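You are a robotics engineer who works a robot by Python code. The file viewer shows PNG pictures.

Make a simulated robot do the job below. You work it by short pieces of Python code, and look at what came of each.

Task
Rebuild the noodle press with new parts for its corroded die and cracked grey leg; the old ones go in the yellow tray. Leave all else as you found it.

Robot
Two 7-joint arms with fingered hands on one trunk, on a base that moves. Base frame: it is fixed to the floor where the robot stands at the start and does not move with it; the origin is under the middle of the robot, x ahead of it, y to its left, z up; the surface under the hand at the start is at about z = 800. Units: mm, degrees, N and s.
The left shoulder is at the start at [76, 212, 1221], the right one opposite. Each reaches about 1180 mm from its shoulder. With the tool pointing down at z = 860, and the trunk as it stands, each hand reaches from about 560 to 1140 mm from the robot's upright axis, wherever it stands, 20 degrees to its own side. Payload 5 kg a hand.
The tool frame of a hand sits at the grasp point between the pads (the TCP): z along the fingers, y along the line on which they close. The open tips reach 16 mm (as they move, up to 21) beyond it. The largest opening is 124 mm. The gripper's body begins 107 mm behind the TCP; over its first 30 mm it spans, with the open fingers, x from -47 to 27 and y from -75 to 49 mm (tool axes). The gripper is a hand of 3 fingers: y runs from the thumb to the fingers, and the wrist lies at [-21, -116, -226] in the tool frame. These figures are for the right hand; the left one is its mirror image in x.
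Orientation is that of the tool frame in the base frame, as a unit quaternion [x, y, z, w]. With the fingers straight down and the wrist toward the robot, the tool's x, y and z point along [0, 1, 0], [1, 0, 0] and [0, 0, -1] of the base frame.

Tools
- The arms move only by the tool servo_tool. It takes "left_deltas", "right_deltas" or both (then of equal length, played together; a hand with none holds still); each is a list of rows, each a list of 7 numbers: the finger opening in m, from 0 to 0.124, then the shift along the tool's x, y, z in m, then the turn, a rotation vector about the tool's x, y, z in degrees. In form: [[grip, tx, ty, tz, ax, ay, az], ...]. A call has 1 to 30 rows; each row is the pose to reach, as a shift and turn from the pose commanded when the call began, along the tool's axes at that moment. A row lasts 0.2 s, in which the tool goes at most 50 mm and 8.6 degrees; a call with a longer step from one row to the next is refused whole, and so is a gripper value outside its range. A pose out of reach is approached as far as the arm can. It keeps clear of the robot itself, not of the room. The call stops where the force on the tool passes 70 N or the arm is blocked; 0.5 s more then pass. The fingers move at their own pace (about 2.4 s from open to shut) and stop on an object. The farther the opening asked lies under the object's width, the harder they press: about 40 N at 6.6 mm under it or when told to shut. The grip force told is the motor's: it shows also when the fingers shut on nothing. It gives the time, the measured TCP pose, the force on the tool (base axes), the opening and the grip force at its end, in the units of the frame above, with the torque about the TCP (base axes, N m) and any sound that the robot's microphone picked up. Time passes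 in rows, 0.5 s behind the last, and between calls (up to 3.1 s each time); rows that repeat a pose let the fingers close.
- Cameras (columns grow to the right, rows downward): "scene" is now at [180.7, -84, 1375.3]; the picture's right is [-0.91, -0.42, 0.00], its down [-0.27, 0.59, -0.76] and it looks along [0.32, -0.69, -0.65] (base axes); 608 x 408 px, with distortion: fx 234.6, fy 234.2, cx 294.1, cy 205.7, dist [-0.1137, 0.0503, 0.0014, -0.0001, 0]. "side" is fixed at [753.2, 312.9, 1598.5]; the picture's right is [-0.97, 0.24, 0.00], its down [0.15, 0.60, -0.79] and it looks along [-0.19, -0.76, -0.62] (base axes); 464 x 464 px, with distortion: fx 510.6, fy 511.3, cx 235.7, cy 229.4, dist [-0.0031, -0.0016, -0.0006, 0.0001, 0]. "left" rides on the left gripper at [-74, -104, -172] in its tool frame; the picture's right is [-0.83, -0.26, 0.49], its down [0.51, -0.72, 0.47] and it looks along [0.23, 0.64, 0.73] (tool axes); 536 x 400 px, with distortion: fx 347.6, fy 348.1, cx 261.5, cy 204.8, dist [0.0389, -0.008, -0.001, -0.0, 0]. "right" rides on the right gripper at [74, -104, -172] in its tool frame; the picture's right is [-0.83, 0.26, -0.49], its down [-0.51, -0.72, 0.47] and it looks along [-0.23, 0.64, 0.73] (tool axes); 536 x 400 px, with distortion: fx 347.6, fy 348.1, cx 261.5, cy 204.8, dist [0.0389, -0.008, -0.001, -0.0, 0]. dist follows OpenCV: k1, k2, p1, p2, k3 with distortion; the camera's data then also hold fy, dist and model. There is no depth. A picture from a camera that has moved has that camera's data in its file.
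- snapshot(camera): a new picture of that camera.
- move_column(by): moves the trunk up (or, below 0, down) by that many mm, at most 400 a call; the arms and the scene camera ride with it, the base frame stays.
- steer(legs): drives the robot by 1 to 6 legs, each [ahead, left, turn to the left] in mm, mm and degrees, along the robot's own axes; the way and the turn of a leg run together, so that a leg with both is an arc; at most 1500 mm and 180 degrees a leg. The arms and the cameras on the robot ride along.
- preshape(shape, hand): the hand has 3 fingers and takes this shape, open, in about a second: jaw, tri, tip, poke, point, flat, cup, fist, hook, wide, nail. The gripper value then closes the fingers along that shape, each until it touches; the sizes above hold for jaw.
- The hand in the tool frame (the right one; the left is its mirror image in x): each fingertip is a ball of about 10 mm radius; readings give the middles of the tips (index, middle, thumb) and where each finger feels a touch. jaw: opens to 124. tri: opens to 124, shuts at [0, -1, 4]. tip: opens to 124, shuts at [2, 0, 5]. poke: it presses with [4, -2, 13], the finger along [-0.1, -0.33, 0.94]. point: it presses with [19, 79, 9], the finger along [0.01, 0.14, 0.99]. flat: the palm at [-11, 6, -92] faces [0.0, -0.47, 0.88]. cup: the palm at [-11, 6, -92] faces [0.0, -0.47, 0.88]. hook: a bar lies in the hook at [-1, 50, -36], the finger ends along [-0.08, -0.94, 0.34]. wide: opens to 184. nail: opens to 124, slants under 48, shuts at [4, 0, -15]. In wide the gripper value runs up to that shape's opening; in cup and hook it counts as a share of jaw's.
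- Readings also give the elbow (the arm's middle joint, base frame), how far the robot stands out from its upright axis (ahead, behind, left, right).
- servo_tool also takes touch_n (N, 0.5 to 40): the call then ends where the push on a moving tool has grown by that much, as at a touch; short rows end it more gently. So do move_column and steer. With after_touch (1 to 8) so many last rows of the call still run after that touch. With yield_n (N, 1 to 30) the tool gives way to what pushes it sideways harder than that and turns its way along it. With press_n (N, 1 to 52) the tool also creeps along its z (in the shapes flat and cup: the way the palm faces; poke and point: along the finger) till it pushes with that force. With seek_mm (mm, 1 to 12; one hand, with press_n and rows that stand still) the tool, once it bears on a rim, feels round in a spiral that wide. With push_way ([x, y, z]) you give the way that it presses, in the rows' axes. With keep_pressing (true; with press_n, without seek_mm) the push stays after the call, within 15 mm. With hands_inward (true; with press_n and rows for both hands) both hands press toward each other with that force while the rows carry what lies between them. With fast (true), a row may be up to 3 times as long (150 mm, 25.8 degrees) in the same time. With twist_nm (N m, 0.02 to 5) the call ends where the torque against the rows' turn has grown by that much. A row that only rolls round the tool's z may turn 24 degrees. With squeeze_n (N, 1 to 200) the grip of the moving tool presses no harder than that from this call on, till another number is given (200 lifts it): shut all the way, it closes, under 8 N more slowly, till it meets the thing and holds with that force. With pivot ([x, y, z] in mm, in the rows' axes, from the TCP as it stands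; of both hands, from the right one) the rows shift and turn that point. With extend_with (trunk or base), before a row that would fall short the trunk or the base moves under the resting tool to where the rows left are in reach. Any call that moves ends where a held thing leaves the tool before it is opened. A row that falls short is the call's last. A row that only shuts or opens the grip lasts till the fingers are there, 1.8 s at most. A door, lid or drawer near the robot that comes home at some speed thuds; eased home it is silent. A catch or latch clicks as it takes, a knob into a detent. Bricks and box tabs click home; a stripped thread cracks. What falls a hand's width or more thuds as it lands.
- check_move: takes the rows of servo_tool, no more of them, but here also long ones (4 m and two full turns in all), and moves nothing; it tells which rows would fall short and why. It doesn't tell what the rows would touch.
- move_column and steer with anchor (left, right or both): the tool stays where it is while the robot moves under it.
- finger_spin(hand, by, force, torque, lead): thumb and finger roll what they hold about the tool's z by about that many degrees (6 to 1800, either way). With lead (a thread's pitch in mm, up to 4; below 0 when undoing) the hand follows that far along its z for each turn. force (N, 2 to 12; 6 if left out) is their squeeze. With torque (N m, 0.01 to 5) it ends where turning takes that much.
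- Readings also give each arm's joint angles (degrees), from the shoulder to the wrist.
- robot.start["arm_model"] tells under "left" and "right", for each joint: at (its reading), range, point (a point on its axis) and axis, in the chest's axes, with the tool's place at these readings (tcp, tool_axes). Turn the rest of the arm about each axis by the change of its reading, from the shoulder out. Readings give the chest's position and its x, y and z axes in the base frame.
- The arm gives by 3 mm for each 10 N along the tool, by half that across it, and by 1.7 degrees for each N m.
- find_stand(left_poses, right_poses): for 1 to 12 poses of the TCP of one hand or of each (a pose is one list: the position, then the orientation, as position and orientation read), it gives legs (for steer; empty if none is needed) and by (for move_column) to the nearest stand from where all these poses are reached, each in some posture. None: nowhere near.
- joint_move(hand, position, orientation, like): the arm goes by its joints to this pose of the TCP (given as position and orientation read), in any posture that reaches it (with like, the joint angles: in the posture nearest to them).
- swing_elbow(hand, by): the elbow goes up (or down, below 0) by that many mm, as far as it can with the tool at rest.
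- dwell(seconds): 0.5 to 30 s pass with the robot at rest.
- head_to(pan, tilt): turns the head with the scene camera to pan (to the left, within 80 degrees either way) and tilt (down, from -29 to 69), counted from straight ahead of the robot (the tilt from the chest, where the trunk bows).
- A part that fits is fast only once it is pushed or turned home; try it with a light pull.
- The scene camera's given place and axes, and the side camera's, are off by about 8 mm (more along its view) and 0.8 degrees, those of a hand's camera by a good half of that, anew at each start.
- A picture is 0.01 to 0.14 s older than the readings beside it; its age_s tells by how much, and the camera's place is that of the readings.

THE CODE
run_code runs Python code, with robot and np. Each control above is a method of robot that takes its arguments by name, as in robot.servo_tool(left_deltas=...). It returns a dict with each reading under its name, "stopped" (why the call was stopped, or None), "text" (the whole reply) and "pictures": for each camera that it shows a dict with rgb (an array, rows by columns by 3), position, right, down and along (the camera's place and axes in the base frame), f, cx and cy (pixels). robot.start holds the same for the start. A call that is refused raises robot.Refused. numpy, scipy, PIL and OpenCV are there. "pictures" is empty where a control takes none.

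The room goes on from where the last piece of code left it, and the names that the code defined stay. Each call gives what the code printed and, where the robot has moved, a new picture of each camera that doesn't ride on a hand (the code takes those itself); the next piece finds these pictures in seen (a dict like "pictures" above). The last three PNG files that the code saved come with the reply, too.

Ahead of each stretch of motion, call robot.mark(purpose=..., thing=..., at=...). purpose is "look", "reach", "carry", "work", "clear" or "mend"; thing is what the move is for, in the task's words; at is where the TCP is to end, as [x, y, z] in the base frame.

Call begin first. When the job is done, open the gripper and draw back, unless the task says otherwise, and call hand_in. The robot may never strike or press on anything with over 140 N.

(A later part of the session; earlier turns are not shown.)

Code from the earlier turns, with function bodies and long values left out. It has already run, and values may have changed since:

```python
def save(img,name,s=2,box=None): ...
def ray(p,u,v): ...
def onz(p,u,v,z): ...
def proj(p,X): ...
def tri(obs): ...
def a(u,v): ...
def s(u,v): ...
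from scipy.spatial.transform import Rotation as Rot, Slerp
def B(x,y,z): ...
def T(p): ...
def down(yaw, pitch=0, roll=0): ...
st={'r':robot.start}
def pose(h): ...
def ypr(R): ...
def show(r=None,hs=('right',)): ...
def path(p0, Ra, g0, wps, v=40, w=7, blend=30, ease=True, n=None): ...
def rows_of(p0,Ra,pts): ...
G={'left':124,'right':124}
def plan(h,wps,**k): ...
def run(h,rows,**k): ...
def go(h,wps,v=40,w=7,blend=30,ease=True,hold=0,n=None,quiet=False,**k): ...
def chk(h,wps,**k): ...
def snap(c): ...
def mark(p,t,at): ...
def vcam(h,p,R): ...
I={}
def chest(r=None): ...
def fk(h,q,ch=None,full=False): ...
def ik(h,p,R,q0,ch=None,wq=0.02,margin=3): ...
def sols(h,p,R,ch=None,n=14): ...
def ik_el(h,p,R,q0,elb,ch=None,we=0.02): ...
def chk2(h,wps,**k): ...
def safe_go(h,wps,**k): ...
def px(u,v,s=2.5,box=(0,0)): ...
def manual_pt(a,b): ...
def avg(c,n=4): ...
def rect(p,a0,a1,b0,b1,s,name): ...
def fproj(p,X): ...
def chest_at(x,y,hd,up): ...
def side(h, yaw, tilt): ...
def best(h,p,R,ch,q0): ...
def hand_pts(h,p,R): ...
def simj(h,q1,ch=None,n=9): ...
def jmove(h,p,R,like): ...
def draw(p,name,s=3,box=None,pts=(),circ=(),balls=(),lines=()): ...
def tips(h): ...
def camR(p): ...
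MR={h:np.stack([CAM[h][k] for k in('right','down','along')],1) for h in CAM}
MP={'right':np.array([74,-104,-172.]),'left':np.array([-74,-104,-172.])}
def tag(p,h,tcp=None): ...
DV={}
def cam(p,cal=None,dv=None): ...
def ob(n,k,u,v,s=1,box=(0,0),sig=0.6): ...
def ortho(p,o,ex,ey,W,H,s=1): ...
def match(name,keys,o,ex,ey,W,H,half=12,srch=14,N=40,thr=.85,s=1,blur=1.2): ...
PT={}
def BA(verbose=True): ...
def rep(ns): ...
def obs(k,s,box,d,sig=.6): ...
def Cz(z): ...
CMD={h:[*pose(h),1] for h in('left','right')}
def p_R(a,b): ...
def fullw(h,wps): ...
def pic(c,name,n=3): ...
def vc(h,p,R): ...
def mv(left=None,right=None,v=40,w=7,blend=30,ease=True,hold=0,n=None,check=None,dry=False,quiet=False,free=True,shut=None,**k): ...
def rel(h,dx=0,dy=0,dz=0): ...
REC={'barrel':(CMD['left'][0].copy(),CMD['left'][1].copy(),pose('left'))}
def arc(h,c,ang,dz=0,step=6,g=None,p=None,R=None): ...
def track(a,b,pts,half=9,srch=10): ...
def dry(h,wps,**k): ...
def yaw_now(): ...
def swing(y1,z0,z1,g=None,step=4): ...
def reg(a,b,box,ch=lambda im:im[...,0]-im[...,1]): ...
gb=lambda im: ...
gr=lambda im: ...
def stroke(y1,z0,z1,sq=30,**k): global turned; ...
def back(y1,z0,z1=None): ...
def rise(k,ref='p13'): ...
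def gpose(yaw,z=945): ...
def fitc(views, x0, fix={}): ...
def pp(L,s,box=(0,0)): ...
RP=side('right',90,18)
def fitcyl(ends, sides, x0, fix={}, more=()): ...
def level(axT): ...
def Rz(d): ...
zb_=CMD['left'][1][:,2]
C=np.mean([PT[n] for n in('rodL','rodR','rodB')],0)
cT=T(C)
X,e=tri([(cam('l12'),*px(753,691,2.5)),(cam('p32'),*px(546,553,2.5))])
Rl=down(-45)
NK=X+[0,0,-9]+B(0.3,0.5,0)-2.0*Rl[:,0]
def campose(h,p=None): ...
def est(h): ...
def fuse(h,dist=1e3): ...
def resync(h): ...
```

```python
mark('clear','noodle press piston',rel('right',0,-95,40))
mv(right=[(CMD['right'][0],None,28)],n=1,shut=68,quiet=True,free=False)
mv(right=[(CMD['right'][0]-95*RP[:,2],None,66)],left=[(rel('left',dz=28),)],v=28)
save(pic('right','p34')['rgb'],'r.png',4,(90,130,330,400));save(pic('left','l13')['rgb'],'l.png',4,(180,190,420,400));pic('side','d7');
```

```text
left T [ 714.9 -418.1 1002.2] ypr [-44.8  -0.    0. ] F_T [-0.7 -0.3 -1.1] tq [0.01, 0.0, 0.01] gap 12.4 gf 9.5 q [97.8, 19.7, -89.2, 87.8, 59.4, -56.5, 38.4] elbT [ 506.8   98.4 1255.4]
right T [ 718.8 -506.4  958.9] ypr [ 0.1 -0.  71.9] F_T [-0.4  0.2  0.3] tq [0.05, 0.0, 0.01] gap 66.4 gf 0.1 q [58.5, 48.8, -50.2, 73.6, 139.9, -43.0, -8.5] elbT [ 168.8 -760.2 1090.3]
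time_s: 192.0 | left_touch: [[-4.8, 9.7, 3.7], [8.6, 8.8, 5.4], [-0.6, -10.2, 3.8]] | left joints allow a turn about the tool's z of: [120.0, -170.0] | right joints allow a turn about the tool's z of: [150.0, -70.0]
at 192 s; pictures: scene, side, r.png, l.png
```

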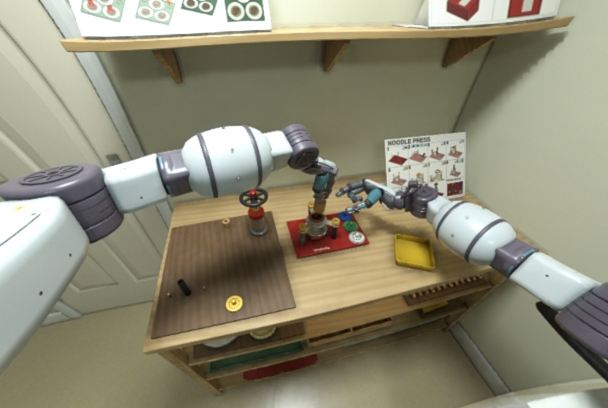

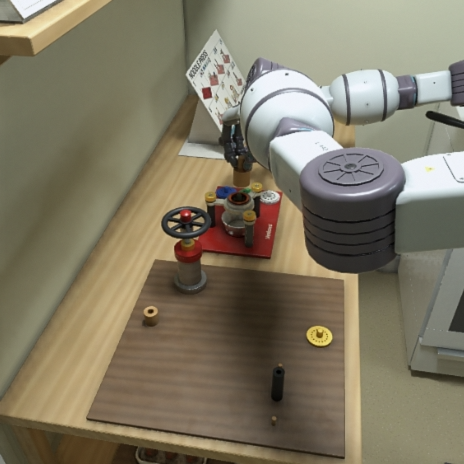

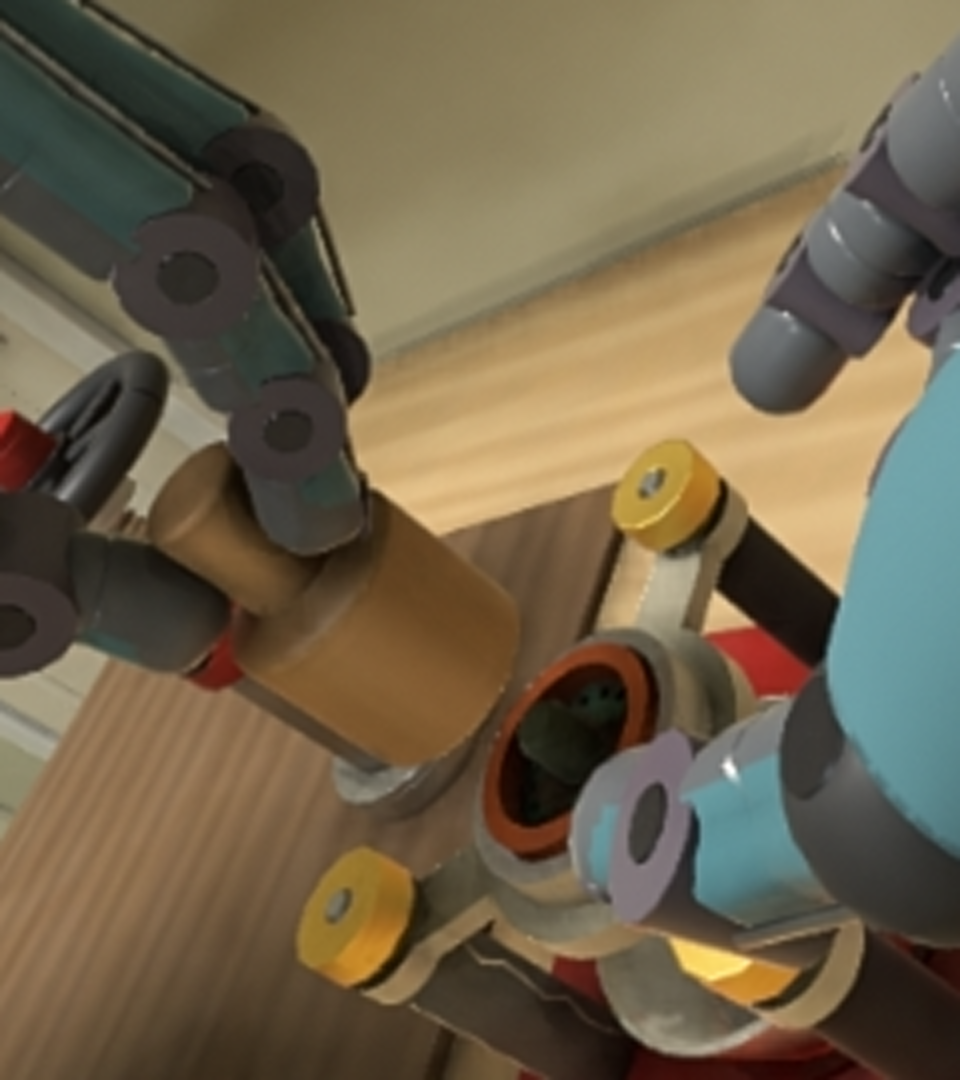

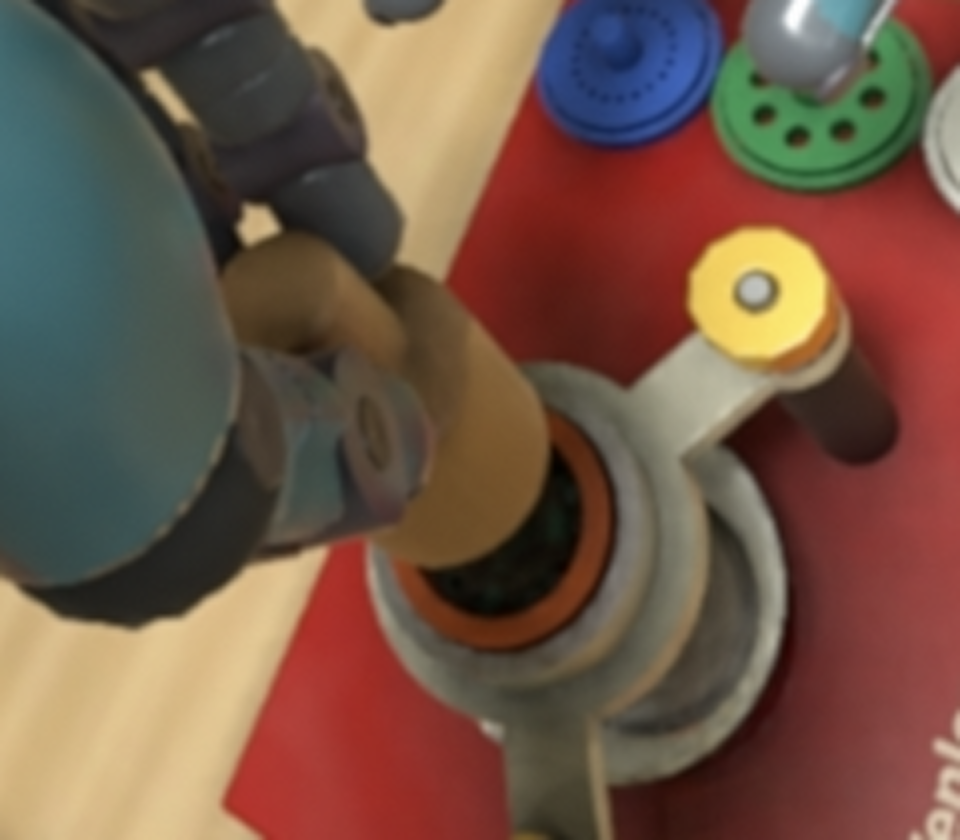

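```python
obs('p34',4,(90,130),dict(rodB=(651,483),rodL=(337,904),matBR=(620,481)))
obs('l13',4,(180,190),dict(rodR=(756,289),baseBL=(222,803)))
nm=BA(False);C=np.mean([PT[n] for n in('rodL','rodR','rodB')],0);cT=T(C);print('centre',cT,DV['p34'],DV['l13'])
q=cam('p34');ql=cam('l13');b1=(90,130);b2=(180,190)
pz=fitcyl([(q,pp([(512,607),(518,650),(495,705),(450,748),(410,766)],4,b1)),(ql,pp([(547,420),(543,480),(510,538),(450,567),(405,560)],4,b2)),(q,pp([(147,520),(170,475),(215,444)],4,b1),'hn','rn'),(ql,pp([(235,258),(290,231),(330,245)],4,b2),'hn','rn')],
 [(q,pp([(385,497),(440,540),(490,583),(255,686),(320,725),(370,756)],4,b1)),(ql,pp([(450,296),(490,338),(525,380)],4,b2)),(q,pp([(170,556),(240,605)],4,b1),'rn')],[720,-412,944,20,-3,-4],more=[('hn',67),('rn',11)])
seal=fitcyl([(q,pp([(485,790),(500,725),(545,670),(610,643),(650,670),(657,710),(500,835),(535,857)],4,b1)),(ql,pp([(565,418),(605,470),(612,540),(580,610),(520,647),(460,640),(410,600)],4,b2)),
 (q,pp([(497,790),(512,735),(550,688),(600,663),(625,685),(530,828)],4,b1),0,'ri'),(ql,pp([(555,450),(580,500),(572,560),(530,607),(480,615),(435,590)],4,b2),0,'ri')],[],[723.6,-408.6,903,24.5,0,0],dict(ax=0,ay=0),more=[('ri',19)])
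save(I['p34']['rgb'],'r.png',12,(200,280,270,355))
```

```text
rms 0.39111083661617396
centre [ 723.2 -408.5  906. ] [-0.1 -0.3 -0.3 -0.1  0.1 -0. ] [ 0.1 -0.1 -0.1 -0.   0.  -0. ]
{'x': 717.8, 'y': -412.9, 'z': 944.2, 'r': 20.1, 'ax': -1.3, 'ay': -5.4, 'hn': 67.3, 'rn': 10.9} sd [0.2 0.2 0.2 0.1 0.3 0.3 0.4 0.2] rms 0.4
{'x': 723.3, 'y': -408.4, 'z': 905.1, 'r': 25.0, 'ax': 0.0, 'ay': 0.0, 'ri': 19.0} sd [0.1 0.1 0.2 0.1 0.1] rms 0.78
at 192 s; pictures: r.png
```

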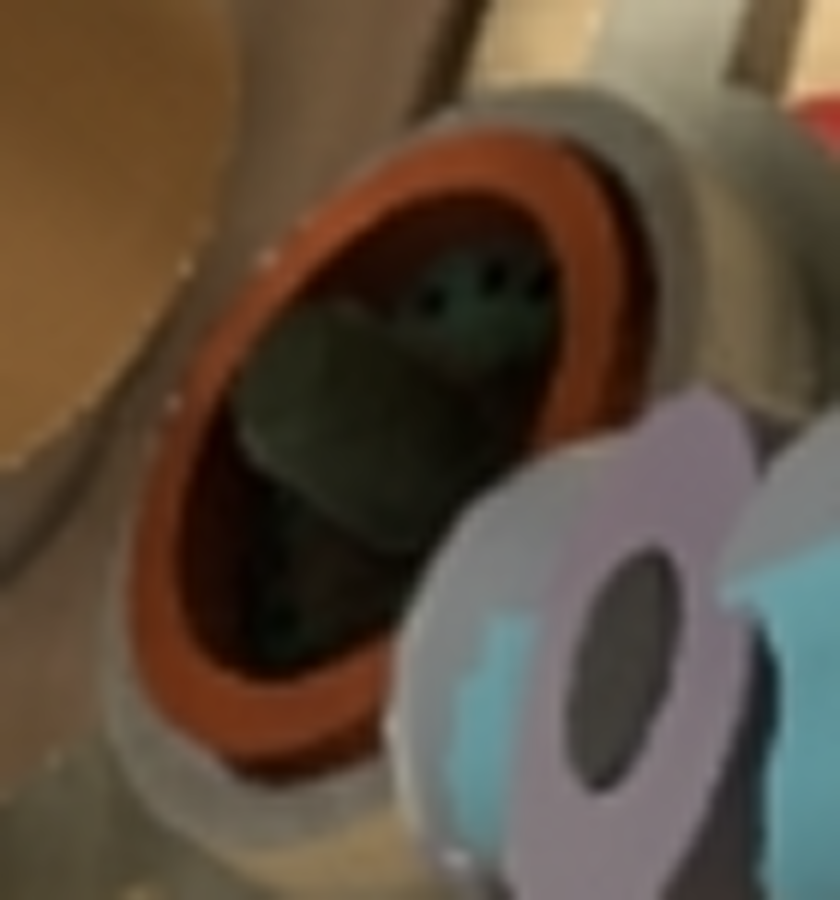

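```python
resync('left');pL,RL=CMD['left'][:2];pfoot=RL.T@(B(*pz[:3])-pL);print(pfoot)
RPi=Rz(20)@level(pz[4:6])@RL
PS=B(665,-95,805.5);p1=PS+[0,0,14]-RPi@pfoot
mark('reach','corroded die',Cz(915))
r=robot.preshape(shape='nail',hand='right');st['r']=r;G['right']=124;print(r['right_fingertips'])
mark('carry','noodle press piston',p1)
mv(left=[(B(675,-300,1010),Rz(5)@level(pz[4:6])@RL),(B(655,-130,960),RPi),(p1,RPi)],right=[(B(715,-490,985),side('right',90,50),60),(B(720,-425,985),down(8,0,8),26),(Cz(965),down(8),24)],v=35,blend=50)
print(st['r']['right_fingertips'])
save(pic('right','p35')['rgb'],'r.png',2.5);save(pic('left','l14')['rgb'],'l.png',2);pic('side','d8');
```

```text
[ 5.8 -1.8 58.2]
[[-0.3, 70.5, 3.0], [-13.0, -4.3, -57.1], [-0.4, -69.7, 3.6]]
left T [662.5 -94.4 877.1] ypr [-24.6   2.8  -4.6] F_T [ 0.9 -0.4  0.2] tq [0.03, 0.0, 0.02] gap 12.4 gf 9.7 q [83.5, 56.0, -90.1, 111.5, 39.2, -46.6, 57.7] elbT [ 359.3  367.  1209.9]
right T [ 723.8 -409.5  965.3] ypr [ 8. -0.  0.] F_T [ 0.   0.2 -0.5] tq [0.05, 0.03, 0.01] gap 25.0 gf 0.0 q [93.7, 45.0, -88.2, 99.7, 51.9, -56.9, 49.0] elbT [ 285.4 -745.5 1243.4]
time_s: 196.6 | left_touch: [[-5.4, 9.6, 3.8], [9.1, 8.5, 5.5], [-0.5, -10.3, 3.4]] | left joints allow a turn about the tool's z of: [30.0, -130.0] | right joints allow a turn about the tool's z of: [140.0, -190.0]
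[[4.8, 21.6, -15.3], [-13.0, -3.9, -57.9], [2.9, -24.5, -16.9]]
at 197 s; pictures: scene, side, r.png, l.png
```

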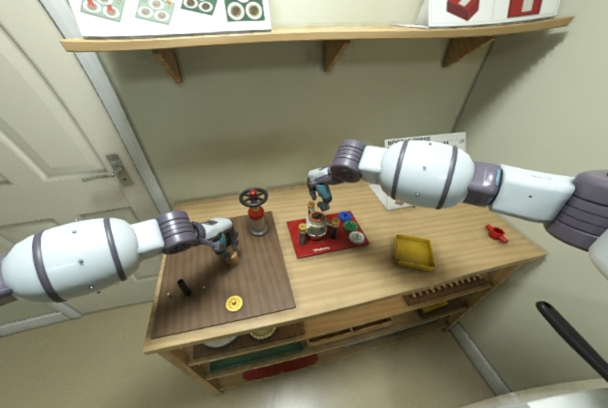

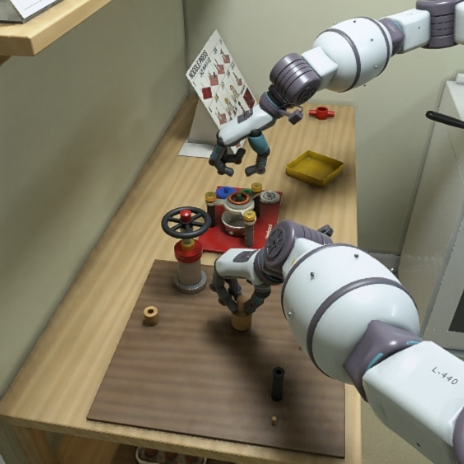

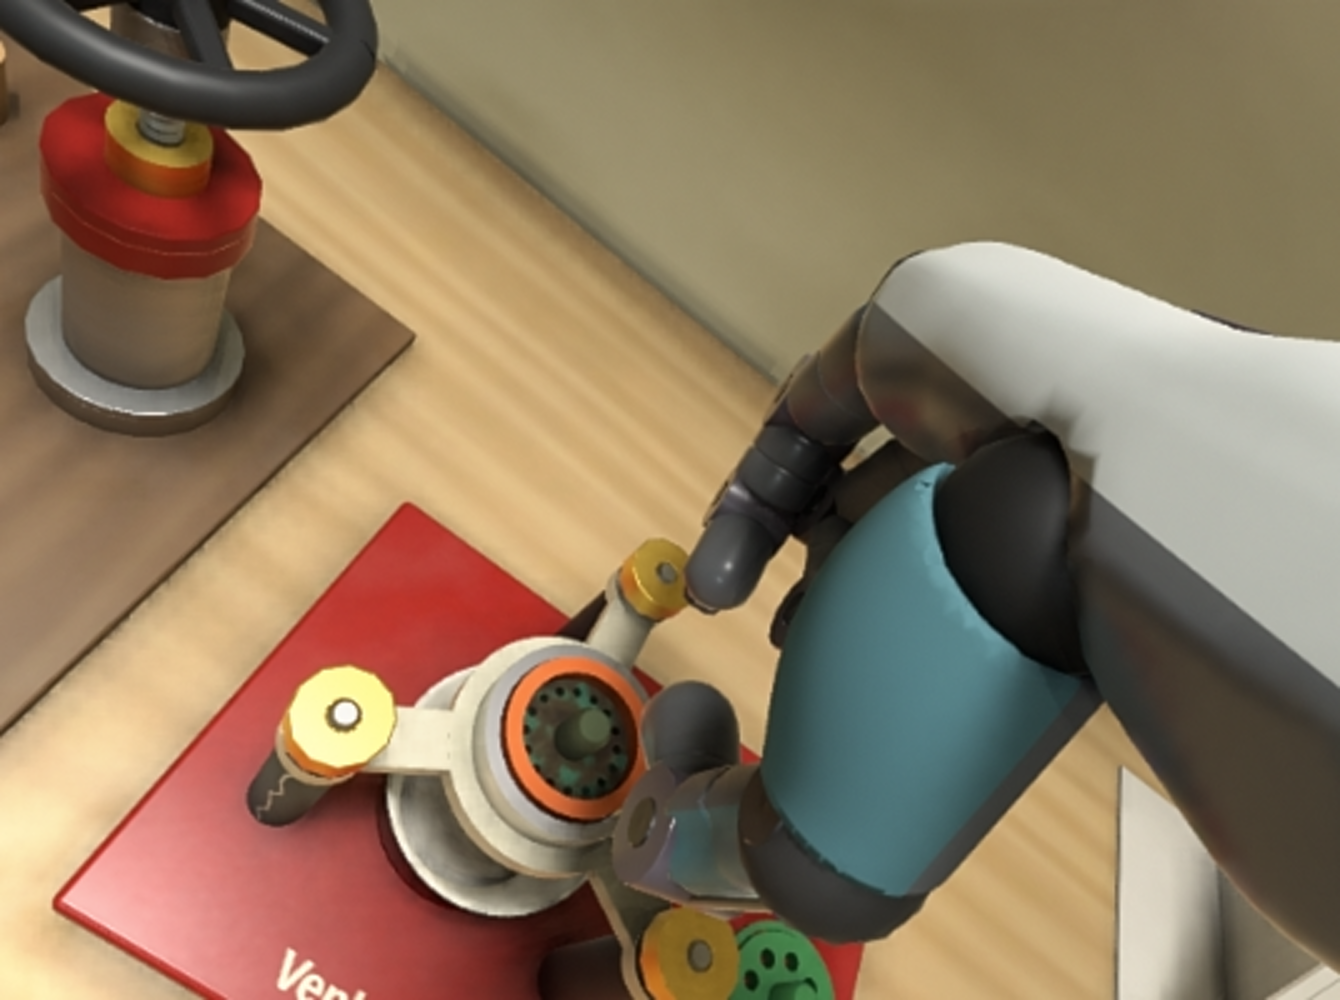

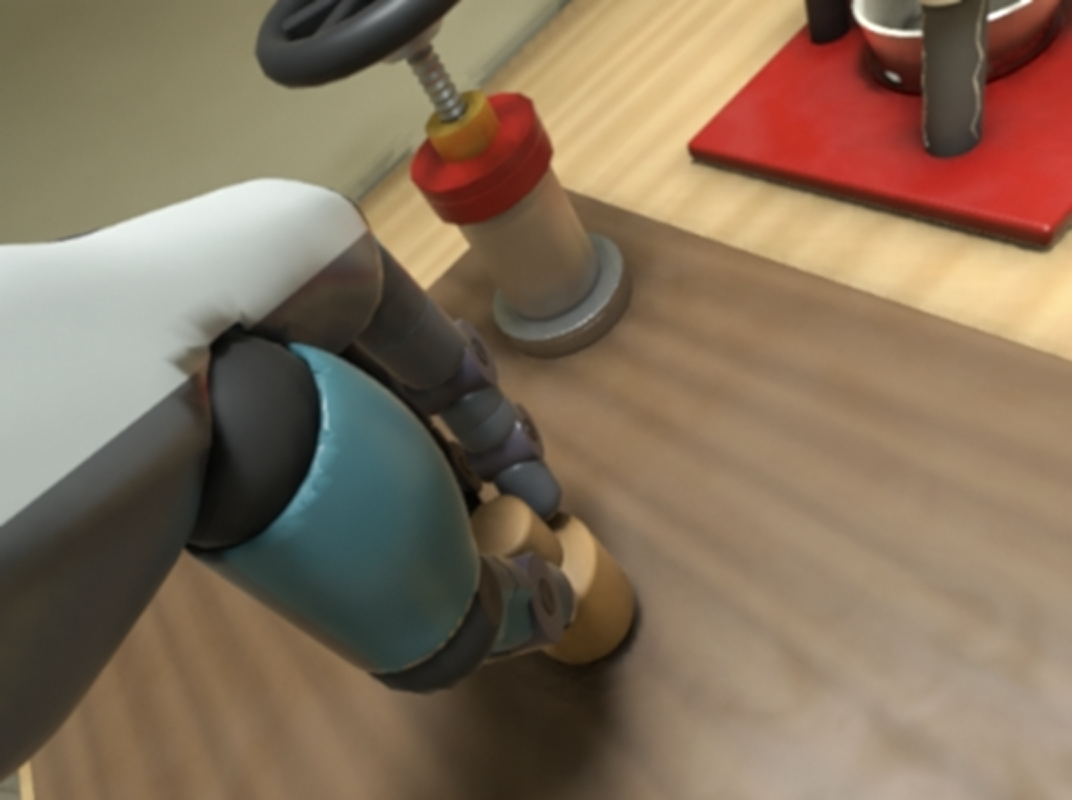

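```python
mark('carry','noodle press piston',rel('left',dz=-13))
mv(left=[(rel('left',dz=-20),)],n=6,ease=False,touch_n=2.5)
REC['piston']=(CMD['left'][0].copy(),CMD['left'][1].copy())
obs('p35',2.5,(0,0),dict(rodB=(666,572),rodL=(345,714),rodR=(700,957),matBR=(414,337),baseBL=(409,502),baseFL=(53,903),stand=(1121,765)))
obs('l14',2,(0,0),dict(baseBL=(688,146),baseFL=(1049,233)))
nm=BA();rep(['rodB','rodL','rodR','baseFL','baseBL','matBR']);C=np.mean([PT[n] for n in('rodL','rodR','rodB')],0);cT=T(C);print('centre',cT,DV['p35'])
X,e=tri([(cam('p35'),*px(595,724,2.5)),(cam('p34'),*px(285,375,12,(200,280)))]);print('knob',T(X),e)
def nailpts(h): return [T(x) for x in tips(h)]
save(I['p35']['rgb'],'r.png',9,(190,205,320,345))
```

```text
STOPPED: stopped in row 5 (left hand): the force on the tool changed by as much as was asked; the commanded pose now lies on the row's line, as far along as the tool got
left T [664.2 -96.2 868.3] ypr [-24.6   2.7  -4.6] F_T [0.2 0.2 1.2] tq [0.02, 0.0, 0.02] gap 14.1 gf 10.0 q [82.5, 55.4, -89.9, 110.7, 38.3, -46.2, 57.9] elbT [ 357.4  367.7 1203.4]
time_s: 198.1 | left_touch: [[-5.1, 10.7, 4.2], [9.7, 7.9, 4.8], [-1.0, -9.7, 3.8]] | left joints allow a turn about the tool's z of: [30.0, -130.0] | stopped in row 5 (left hand): the force on the tool changed by as much as was asked; the commanded pose now lies on the row's line, as far along as the tool got
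left [ 2.1 -3.  -0.9 -0.1 -0.2 -0.4] +- [0.9 0.8 0.7 0.1 0.1 0.1]
right [ 5.5 -8.5 -4.5  0.5 -0.2  0.4] +- [0.6 0.8 0.6 0.1 0.1 0.1]
scene [-2.3 -6.2  7.9  0.3 -0.4  0.8] +- [2.5 2.7 1.9 0.2 0.2 0.2]
side [ 5.2  1.6 -3.3  0.3  0.   0.2] +- [3.6 3.2 3.2 0.2 0.2 0.2]
rms 0.4034610073239826
rodB [ 793.3 -408.5  905.7] {'d2': 0.1, 's0': 0.2, 'p3': 0.3, 'l1': 0.3, 'p5': 0.7, 'p28': 0.1, 'l12': 0.7, 'p34': 0.0, 'p35': 0.3}
rodL [ 688.4 -347.7  906.1] {'s2': 0.1, 'd2': 0.1, 's0': 0.2, 'p1': 0.4, 'l2': 0.1, 'p28': 0.3, 'l6': 0.1, 'p32': 0.4, 'p34': 0.1, 'p35': 0.5}
rodR [ 688.  -469.4  905.8] {'p2': 1.0, 'p3': 0.3, 's2': 0.1, 'd2': 0.2, 's0': 0.3, 'l2': 0.3, 'p5': 0.1, 'p27': 0.4, 'l13': 0.2, 'p35': 0.5}
baseFL [ 631.8 -314.7  809.9] {'p0': 0.8, 'p1': 0.9, 's2': 0.5, 'd2': 0.2, 's0': 0.5, 'p35': 0.5, 'l14': 0.1}
baseBL [ 815.8 -315.7  809.6] {'p0': 0.5, 'p1': 0.5, 's2': 0.3, 's0': 0.6, 'l1': 0.9, 'l12': 1.7, 'l13': 0.4, 'p35': 0.2, 'l14': 0.3}
matBR [ 896.9 -264.8  807.6] {'p0': 0.4, 'p1': 0.4, 's2': 0.3, 's0': 0.1, 'l1': 0.7, 'd3': 0.7, 'l12': 0.8, 'p34': 2.0, 'p35': 0.6}
centre [ 723.2 -408.5  905.8] [ 0.1  0.3  0.5 -0.   0.   0. ]
knob [ 723.2 -408.   914.2] [0.3, 0.3]
at 198 s; pictures: scene, side, r.png
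```

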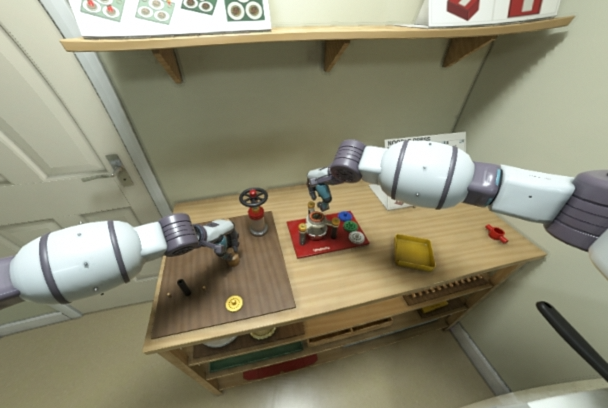

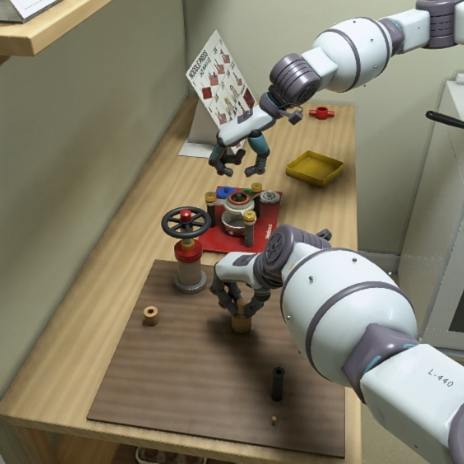

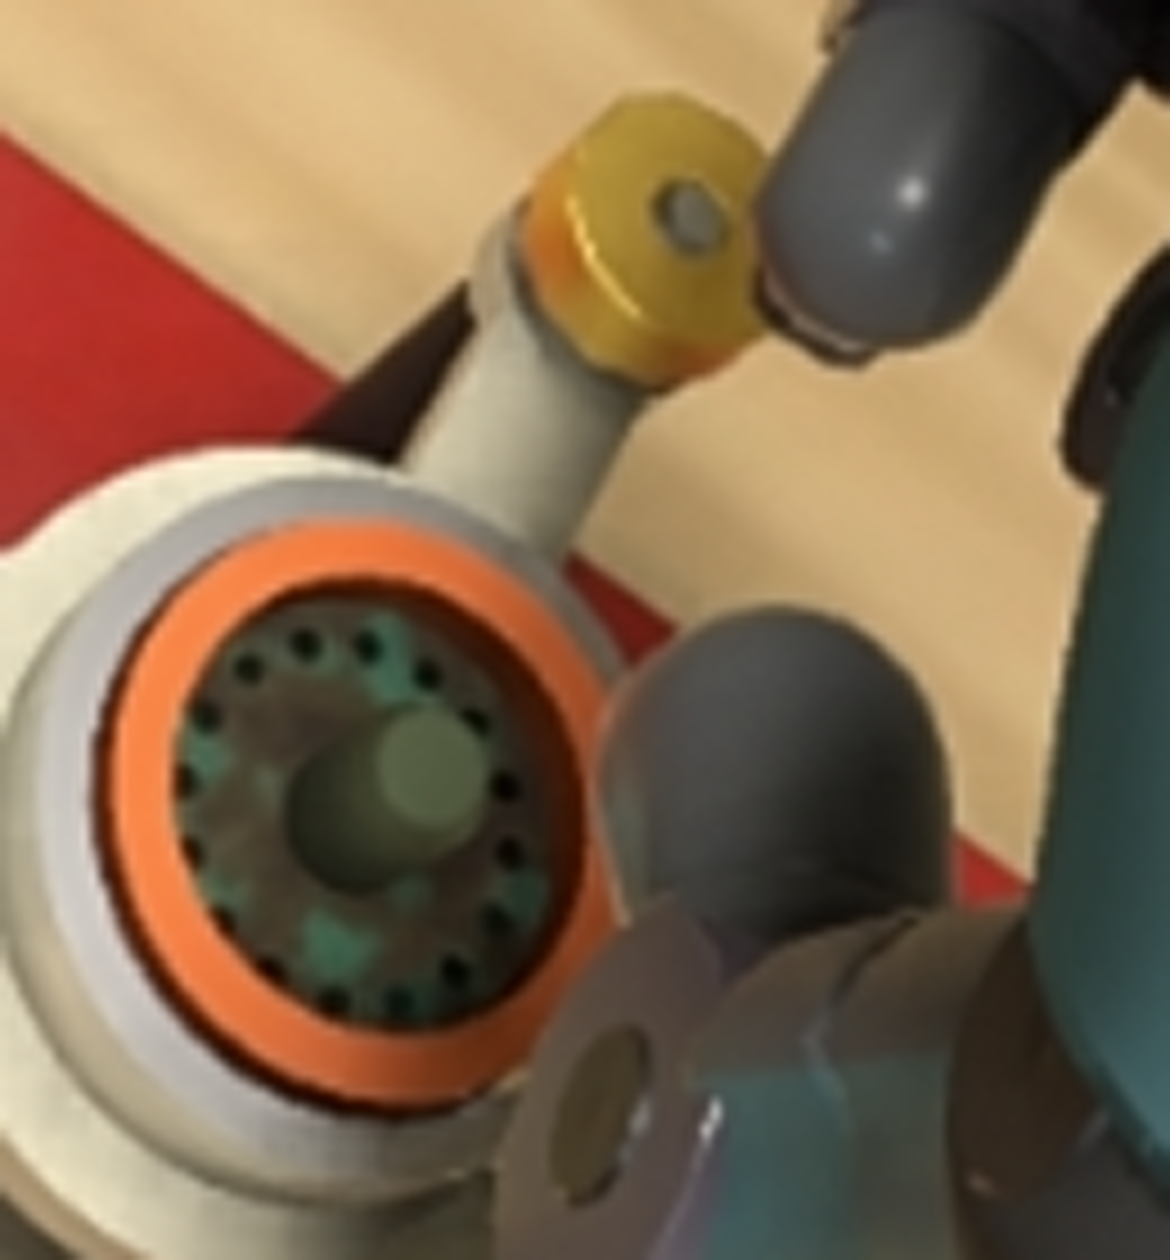

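```python
mark('clear','noodle press piston',B(645,-215,985))
mv(left=[(CMD['left'][0],None,10)],n=1,shut=46,quiet=True,free=False)
Rr=down(8);off=Rr@np.array([3.9,-1.3,0])
mark('reach','corroded die',Cz(899)-off)
mv(left=[(rel('left',dz=55),None,46),(B(645,-215,985),down(-45),50)],right=[(Cz(916)-off,Rr,21)],v=35,blend=40)
print(st['r']['right_fingertips'],nailpts('right'))
save(pic('right','p36')['rgb'],'r.png',7,(200,200,350,370));save(pic('left','l15')['rgb'],'l.png',2.5)
```

```text
left T [ 643.5 -213.8  984.4] ypr [-44.8  -0.2  -0.2] F_T [ 0.9 -0.4 -0.7] tq [-0.01, 0.0, 0.0] gap 49.2 gf 0.0 q [95.7, 45.4, -90.7, 112.1, 57.3, -53.9, 38.4] elbT [ 429.8  298.  1257.1]
right T [ 723.8 -412.4  916.6] ypr [ 8.1 -0.1  0.1] F_T [-0.1  0.3  0. ] tq [0.01, 0.01, -0.01] gap 22.2 gf 0.1 q [89.9, 44.1, -88.8, 97.1, 48.6, -53.6, 49.5] elbT [ 286.1 -737.7 1221. ]
time_s: 201.8 | left joints allow a turn about the tool's z of: [200.0, -140.0] | right joints allow a turn about the tool's z of: [140.0, -190.0]
[[5.6, 21.0, -15.7], [-12.7, -4.2, -56.2], [1.8, -22.5, -16.0]] [array([ 743.8, -404. ,  932.3]), array([ 721.5, -425.7,  972.8]), array([ 701.3, -413.8,  932.6])]
at 202 s; pictures: scene, side, r.png, l.png
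```

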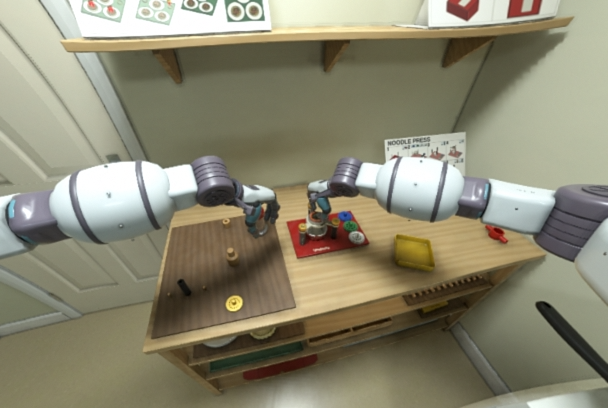

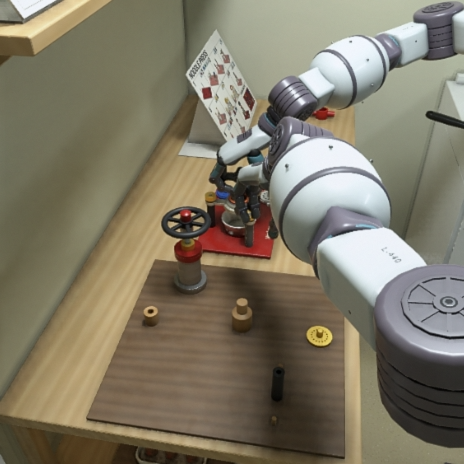

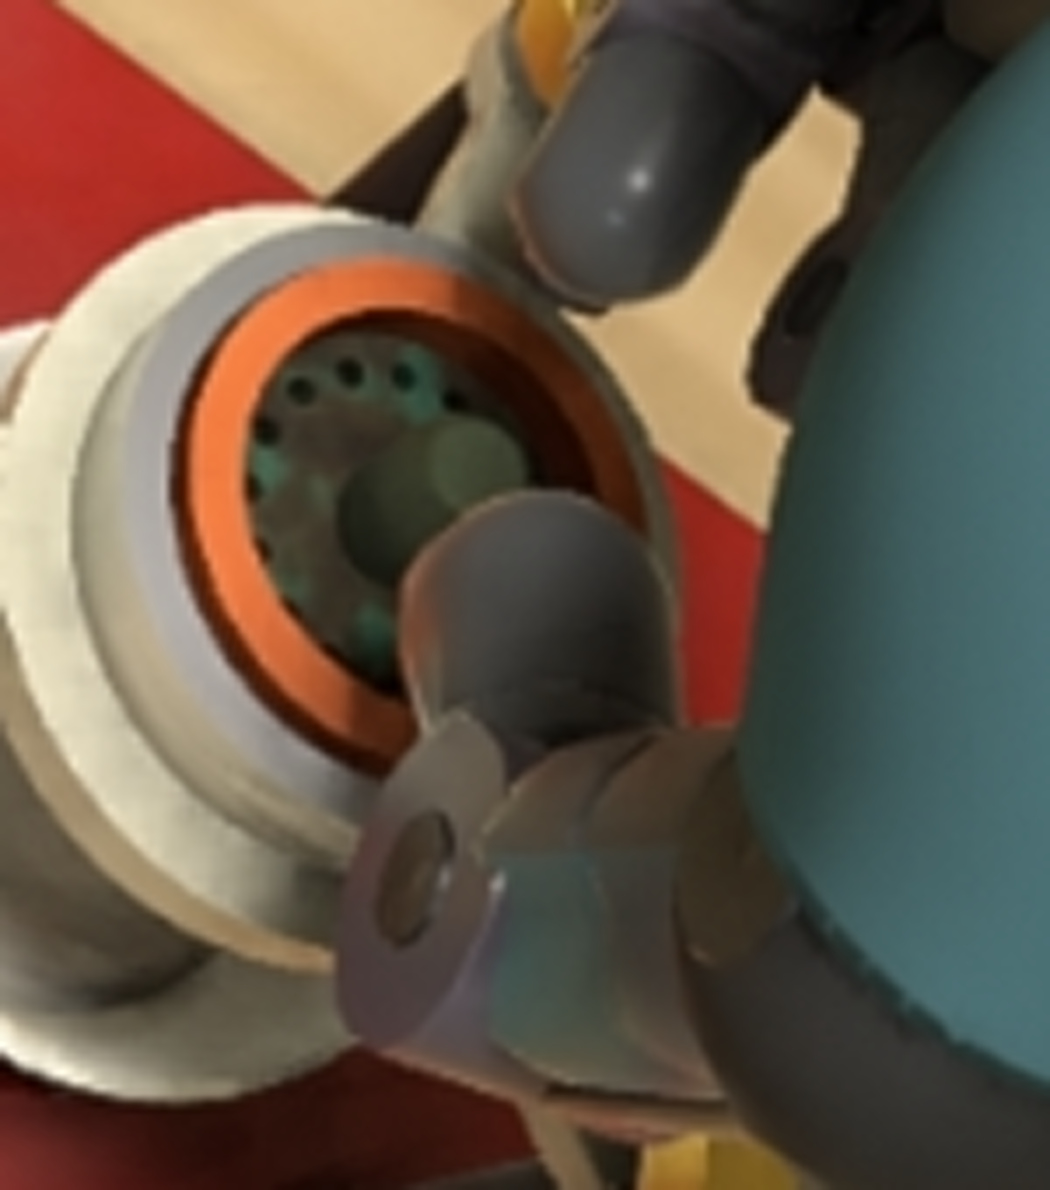

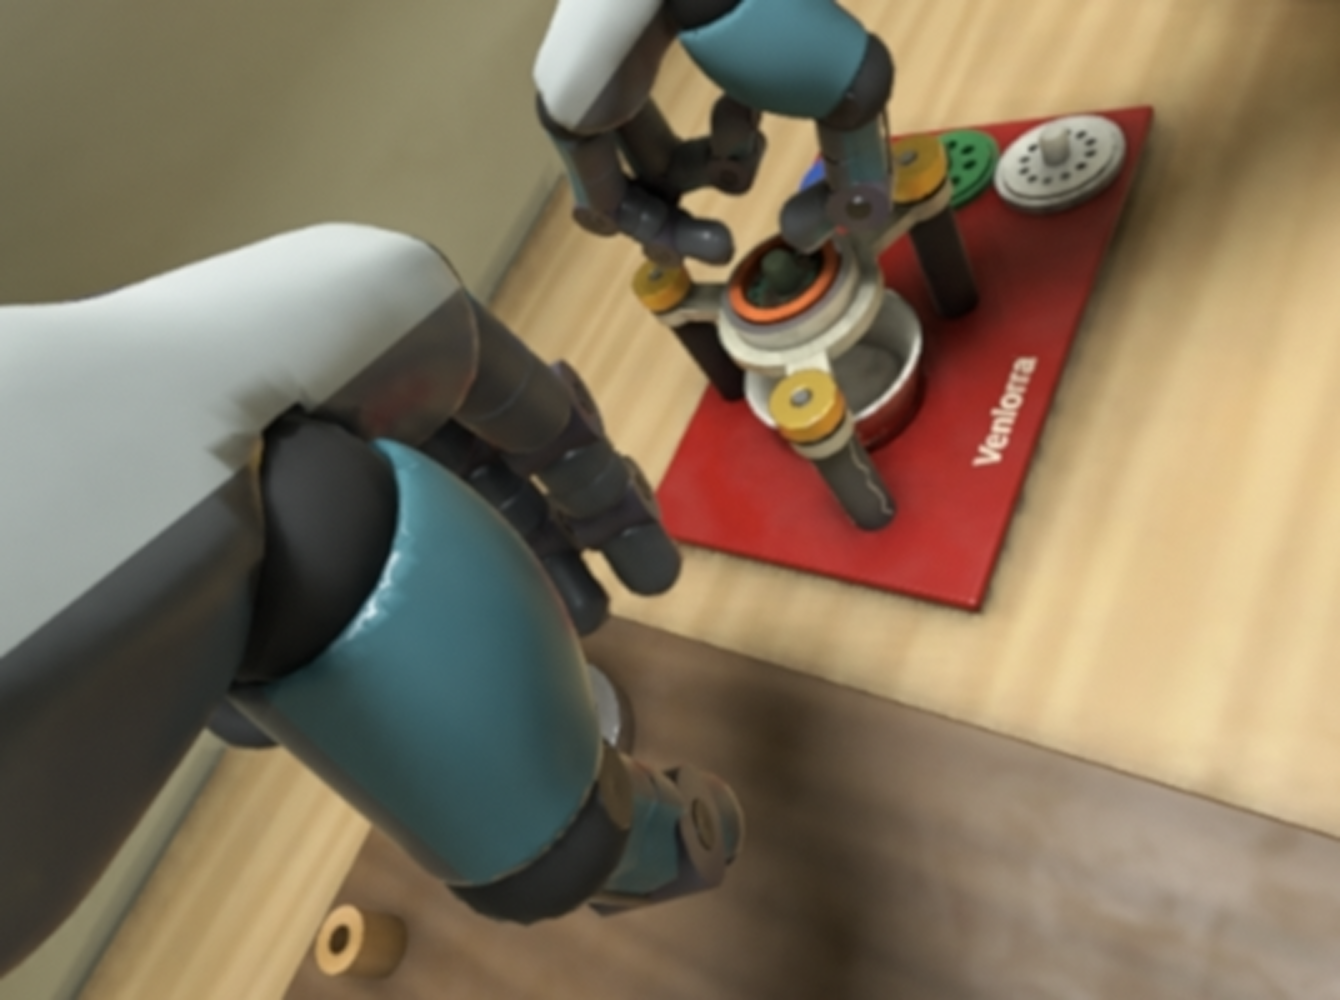

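```python
mv(right=[(rel('right',0.5,0.4,-24),None,20)],n=8,ease=False,touch_n=3)
print(nailpts('right'))
mv(right=[(CMD['right'][0],None,0)],n=1,hold=6,squeeze_n=9,press_n=3)
print(st['r']['right_fingertips'],nailpts('right'))
save(pic('left','l16')['rgb'],'l.png',8,(240,40,380,160))
```

```text
STOPPED: stopped in row 8 (right hand): the force on the tool changed by as much as was asked; the commanded pose now lies on the row's line, as far along as the tool got
right T [ 724.9 -412.8  902. ] ypr [8.  0.1 0.1] F_T [-0.3 -0.6  1.7] tq [0.01, -0.02, 0.0] gap 20.7 gf 0.0 q [88.6, 43.8, -88.7, 96.2, 47.5, -52.7, 49.5] elbT [ 288.2 -736.6 1214.6]
time_s: 203.8 | right_touch: [[9.4, 17.2, -5.5], -, -] | right joints allow a turn about the tool's z of: [140.0, -190.0] | stopped in row 8 (right hand): the force on the tool changed by as much as was asked; the commanded pose now lies on the row's line, as far along as the tool got
[array([ 743.9, -404.5,  916.4]), array([ 722.4, -426.1,  958.2]), array([ 704. , -413. ,  917.7])]
right T [ 723.7 -413.2  901.4] ypr [ 8.  -0.1  0.1] F_T [ 1.  -0.7  3.2] tq [0.03, 0.0, -0.02] gap 6.0 gf 9.3 q [88.4, 43.7, -88.6, 96.1, 47.5, -52.7, 49.5] elbT [ 285.9 -736.2 1213.9]
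time_s: 206.8 | left_mean force: [-0.19, -0.22, 0.13] | right_mean force: [0.01, -0.68, 3.14] | right_touch: [[5.1, 5.6, -8.8], -, [3.7, -7.5, -10.8]] | right joints allow a turn about the tool's z of: [140.0, -190.0]
[[5.5, 11.2, -14.4], [-12.6, -2.6, -70.8], [3.8, -14.1, -17.4]] [array([ 734. , -406.3,  915.8]), array([ 723. , -426.2,  972.2]), array([ 709.2, -411.4,  918.8])]
at 207 s; pictures: scene, side, l.png
```

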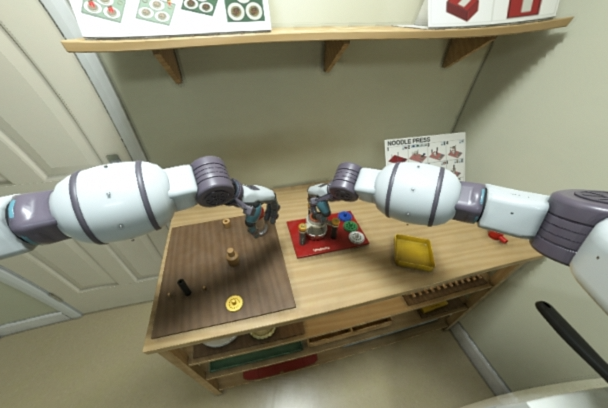

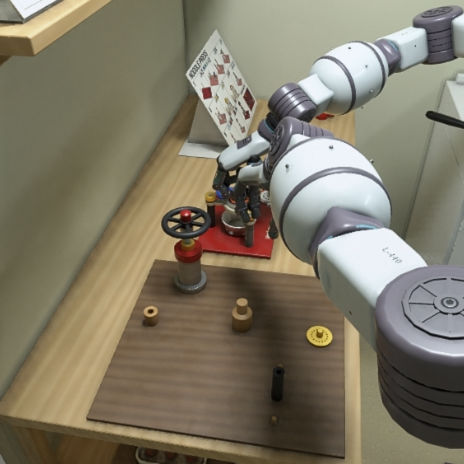

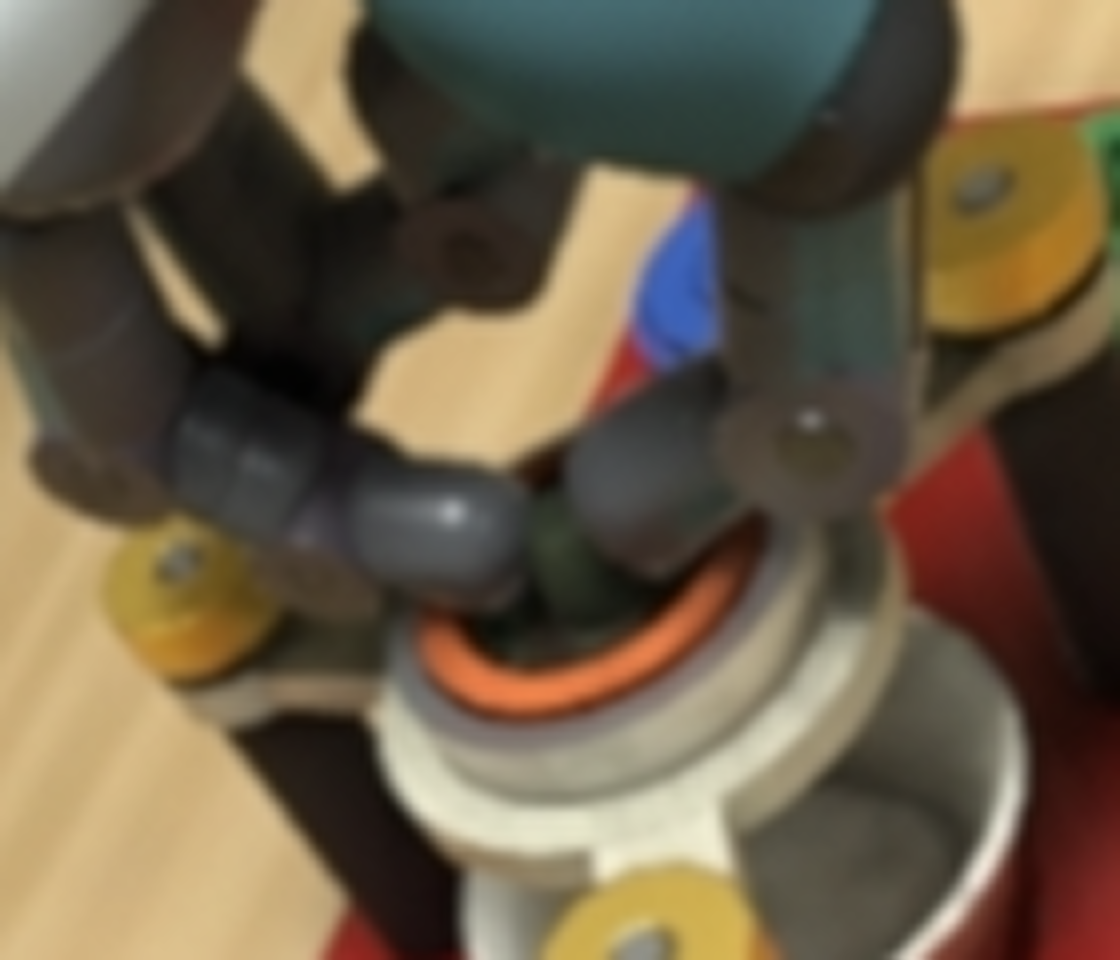

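```python
mark('carry','corroded die',rel('right',dz=26))
mv(right=[(rel('right',dz=26),)],n=7,hold=2,touch_n=7)
save(pic('left','l17')['rgb'],'l.png',8,(240,20,380,160));save(pic('right','p37')['rgb'],'r.png',6,(190,200,350,370))
```

```text
right T [ 725.5 -413.5  925.5] ypr [ 8.  -0.1  0.1] F_T [-0.1  0.2 -1.6] tq [-0.05, 0.01, -0.02] gap 2.9 gf 9.2 q [89.8, 44.3, -87.6, 97.4, 49.1, -54.5, 48.7] elbT [ 286.1 -741.7 1222.1]
time_s: 208.8 | left_mean force: [0.01, 0.13, 0.46] | right_mean force: [0.18, -0.25, -1.13] | right_touch: [[4.2, 4.8, -4.6], -, [5.3, -7.9, -5.8]] | right joints allow a turn about the tool's z of: [140.0, -190.0]
at 209 s; pictures: scene, side, l.png, r.png
```

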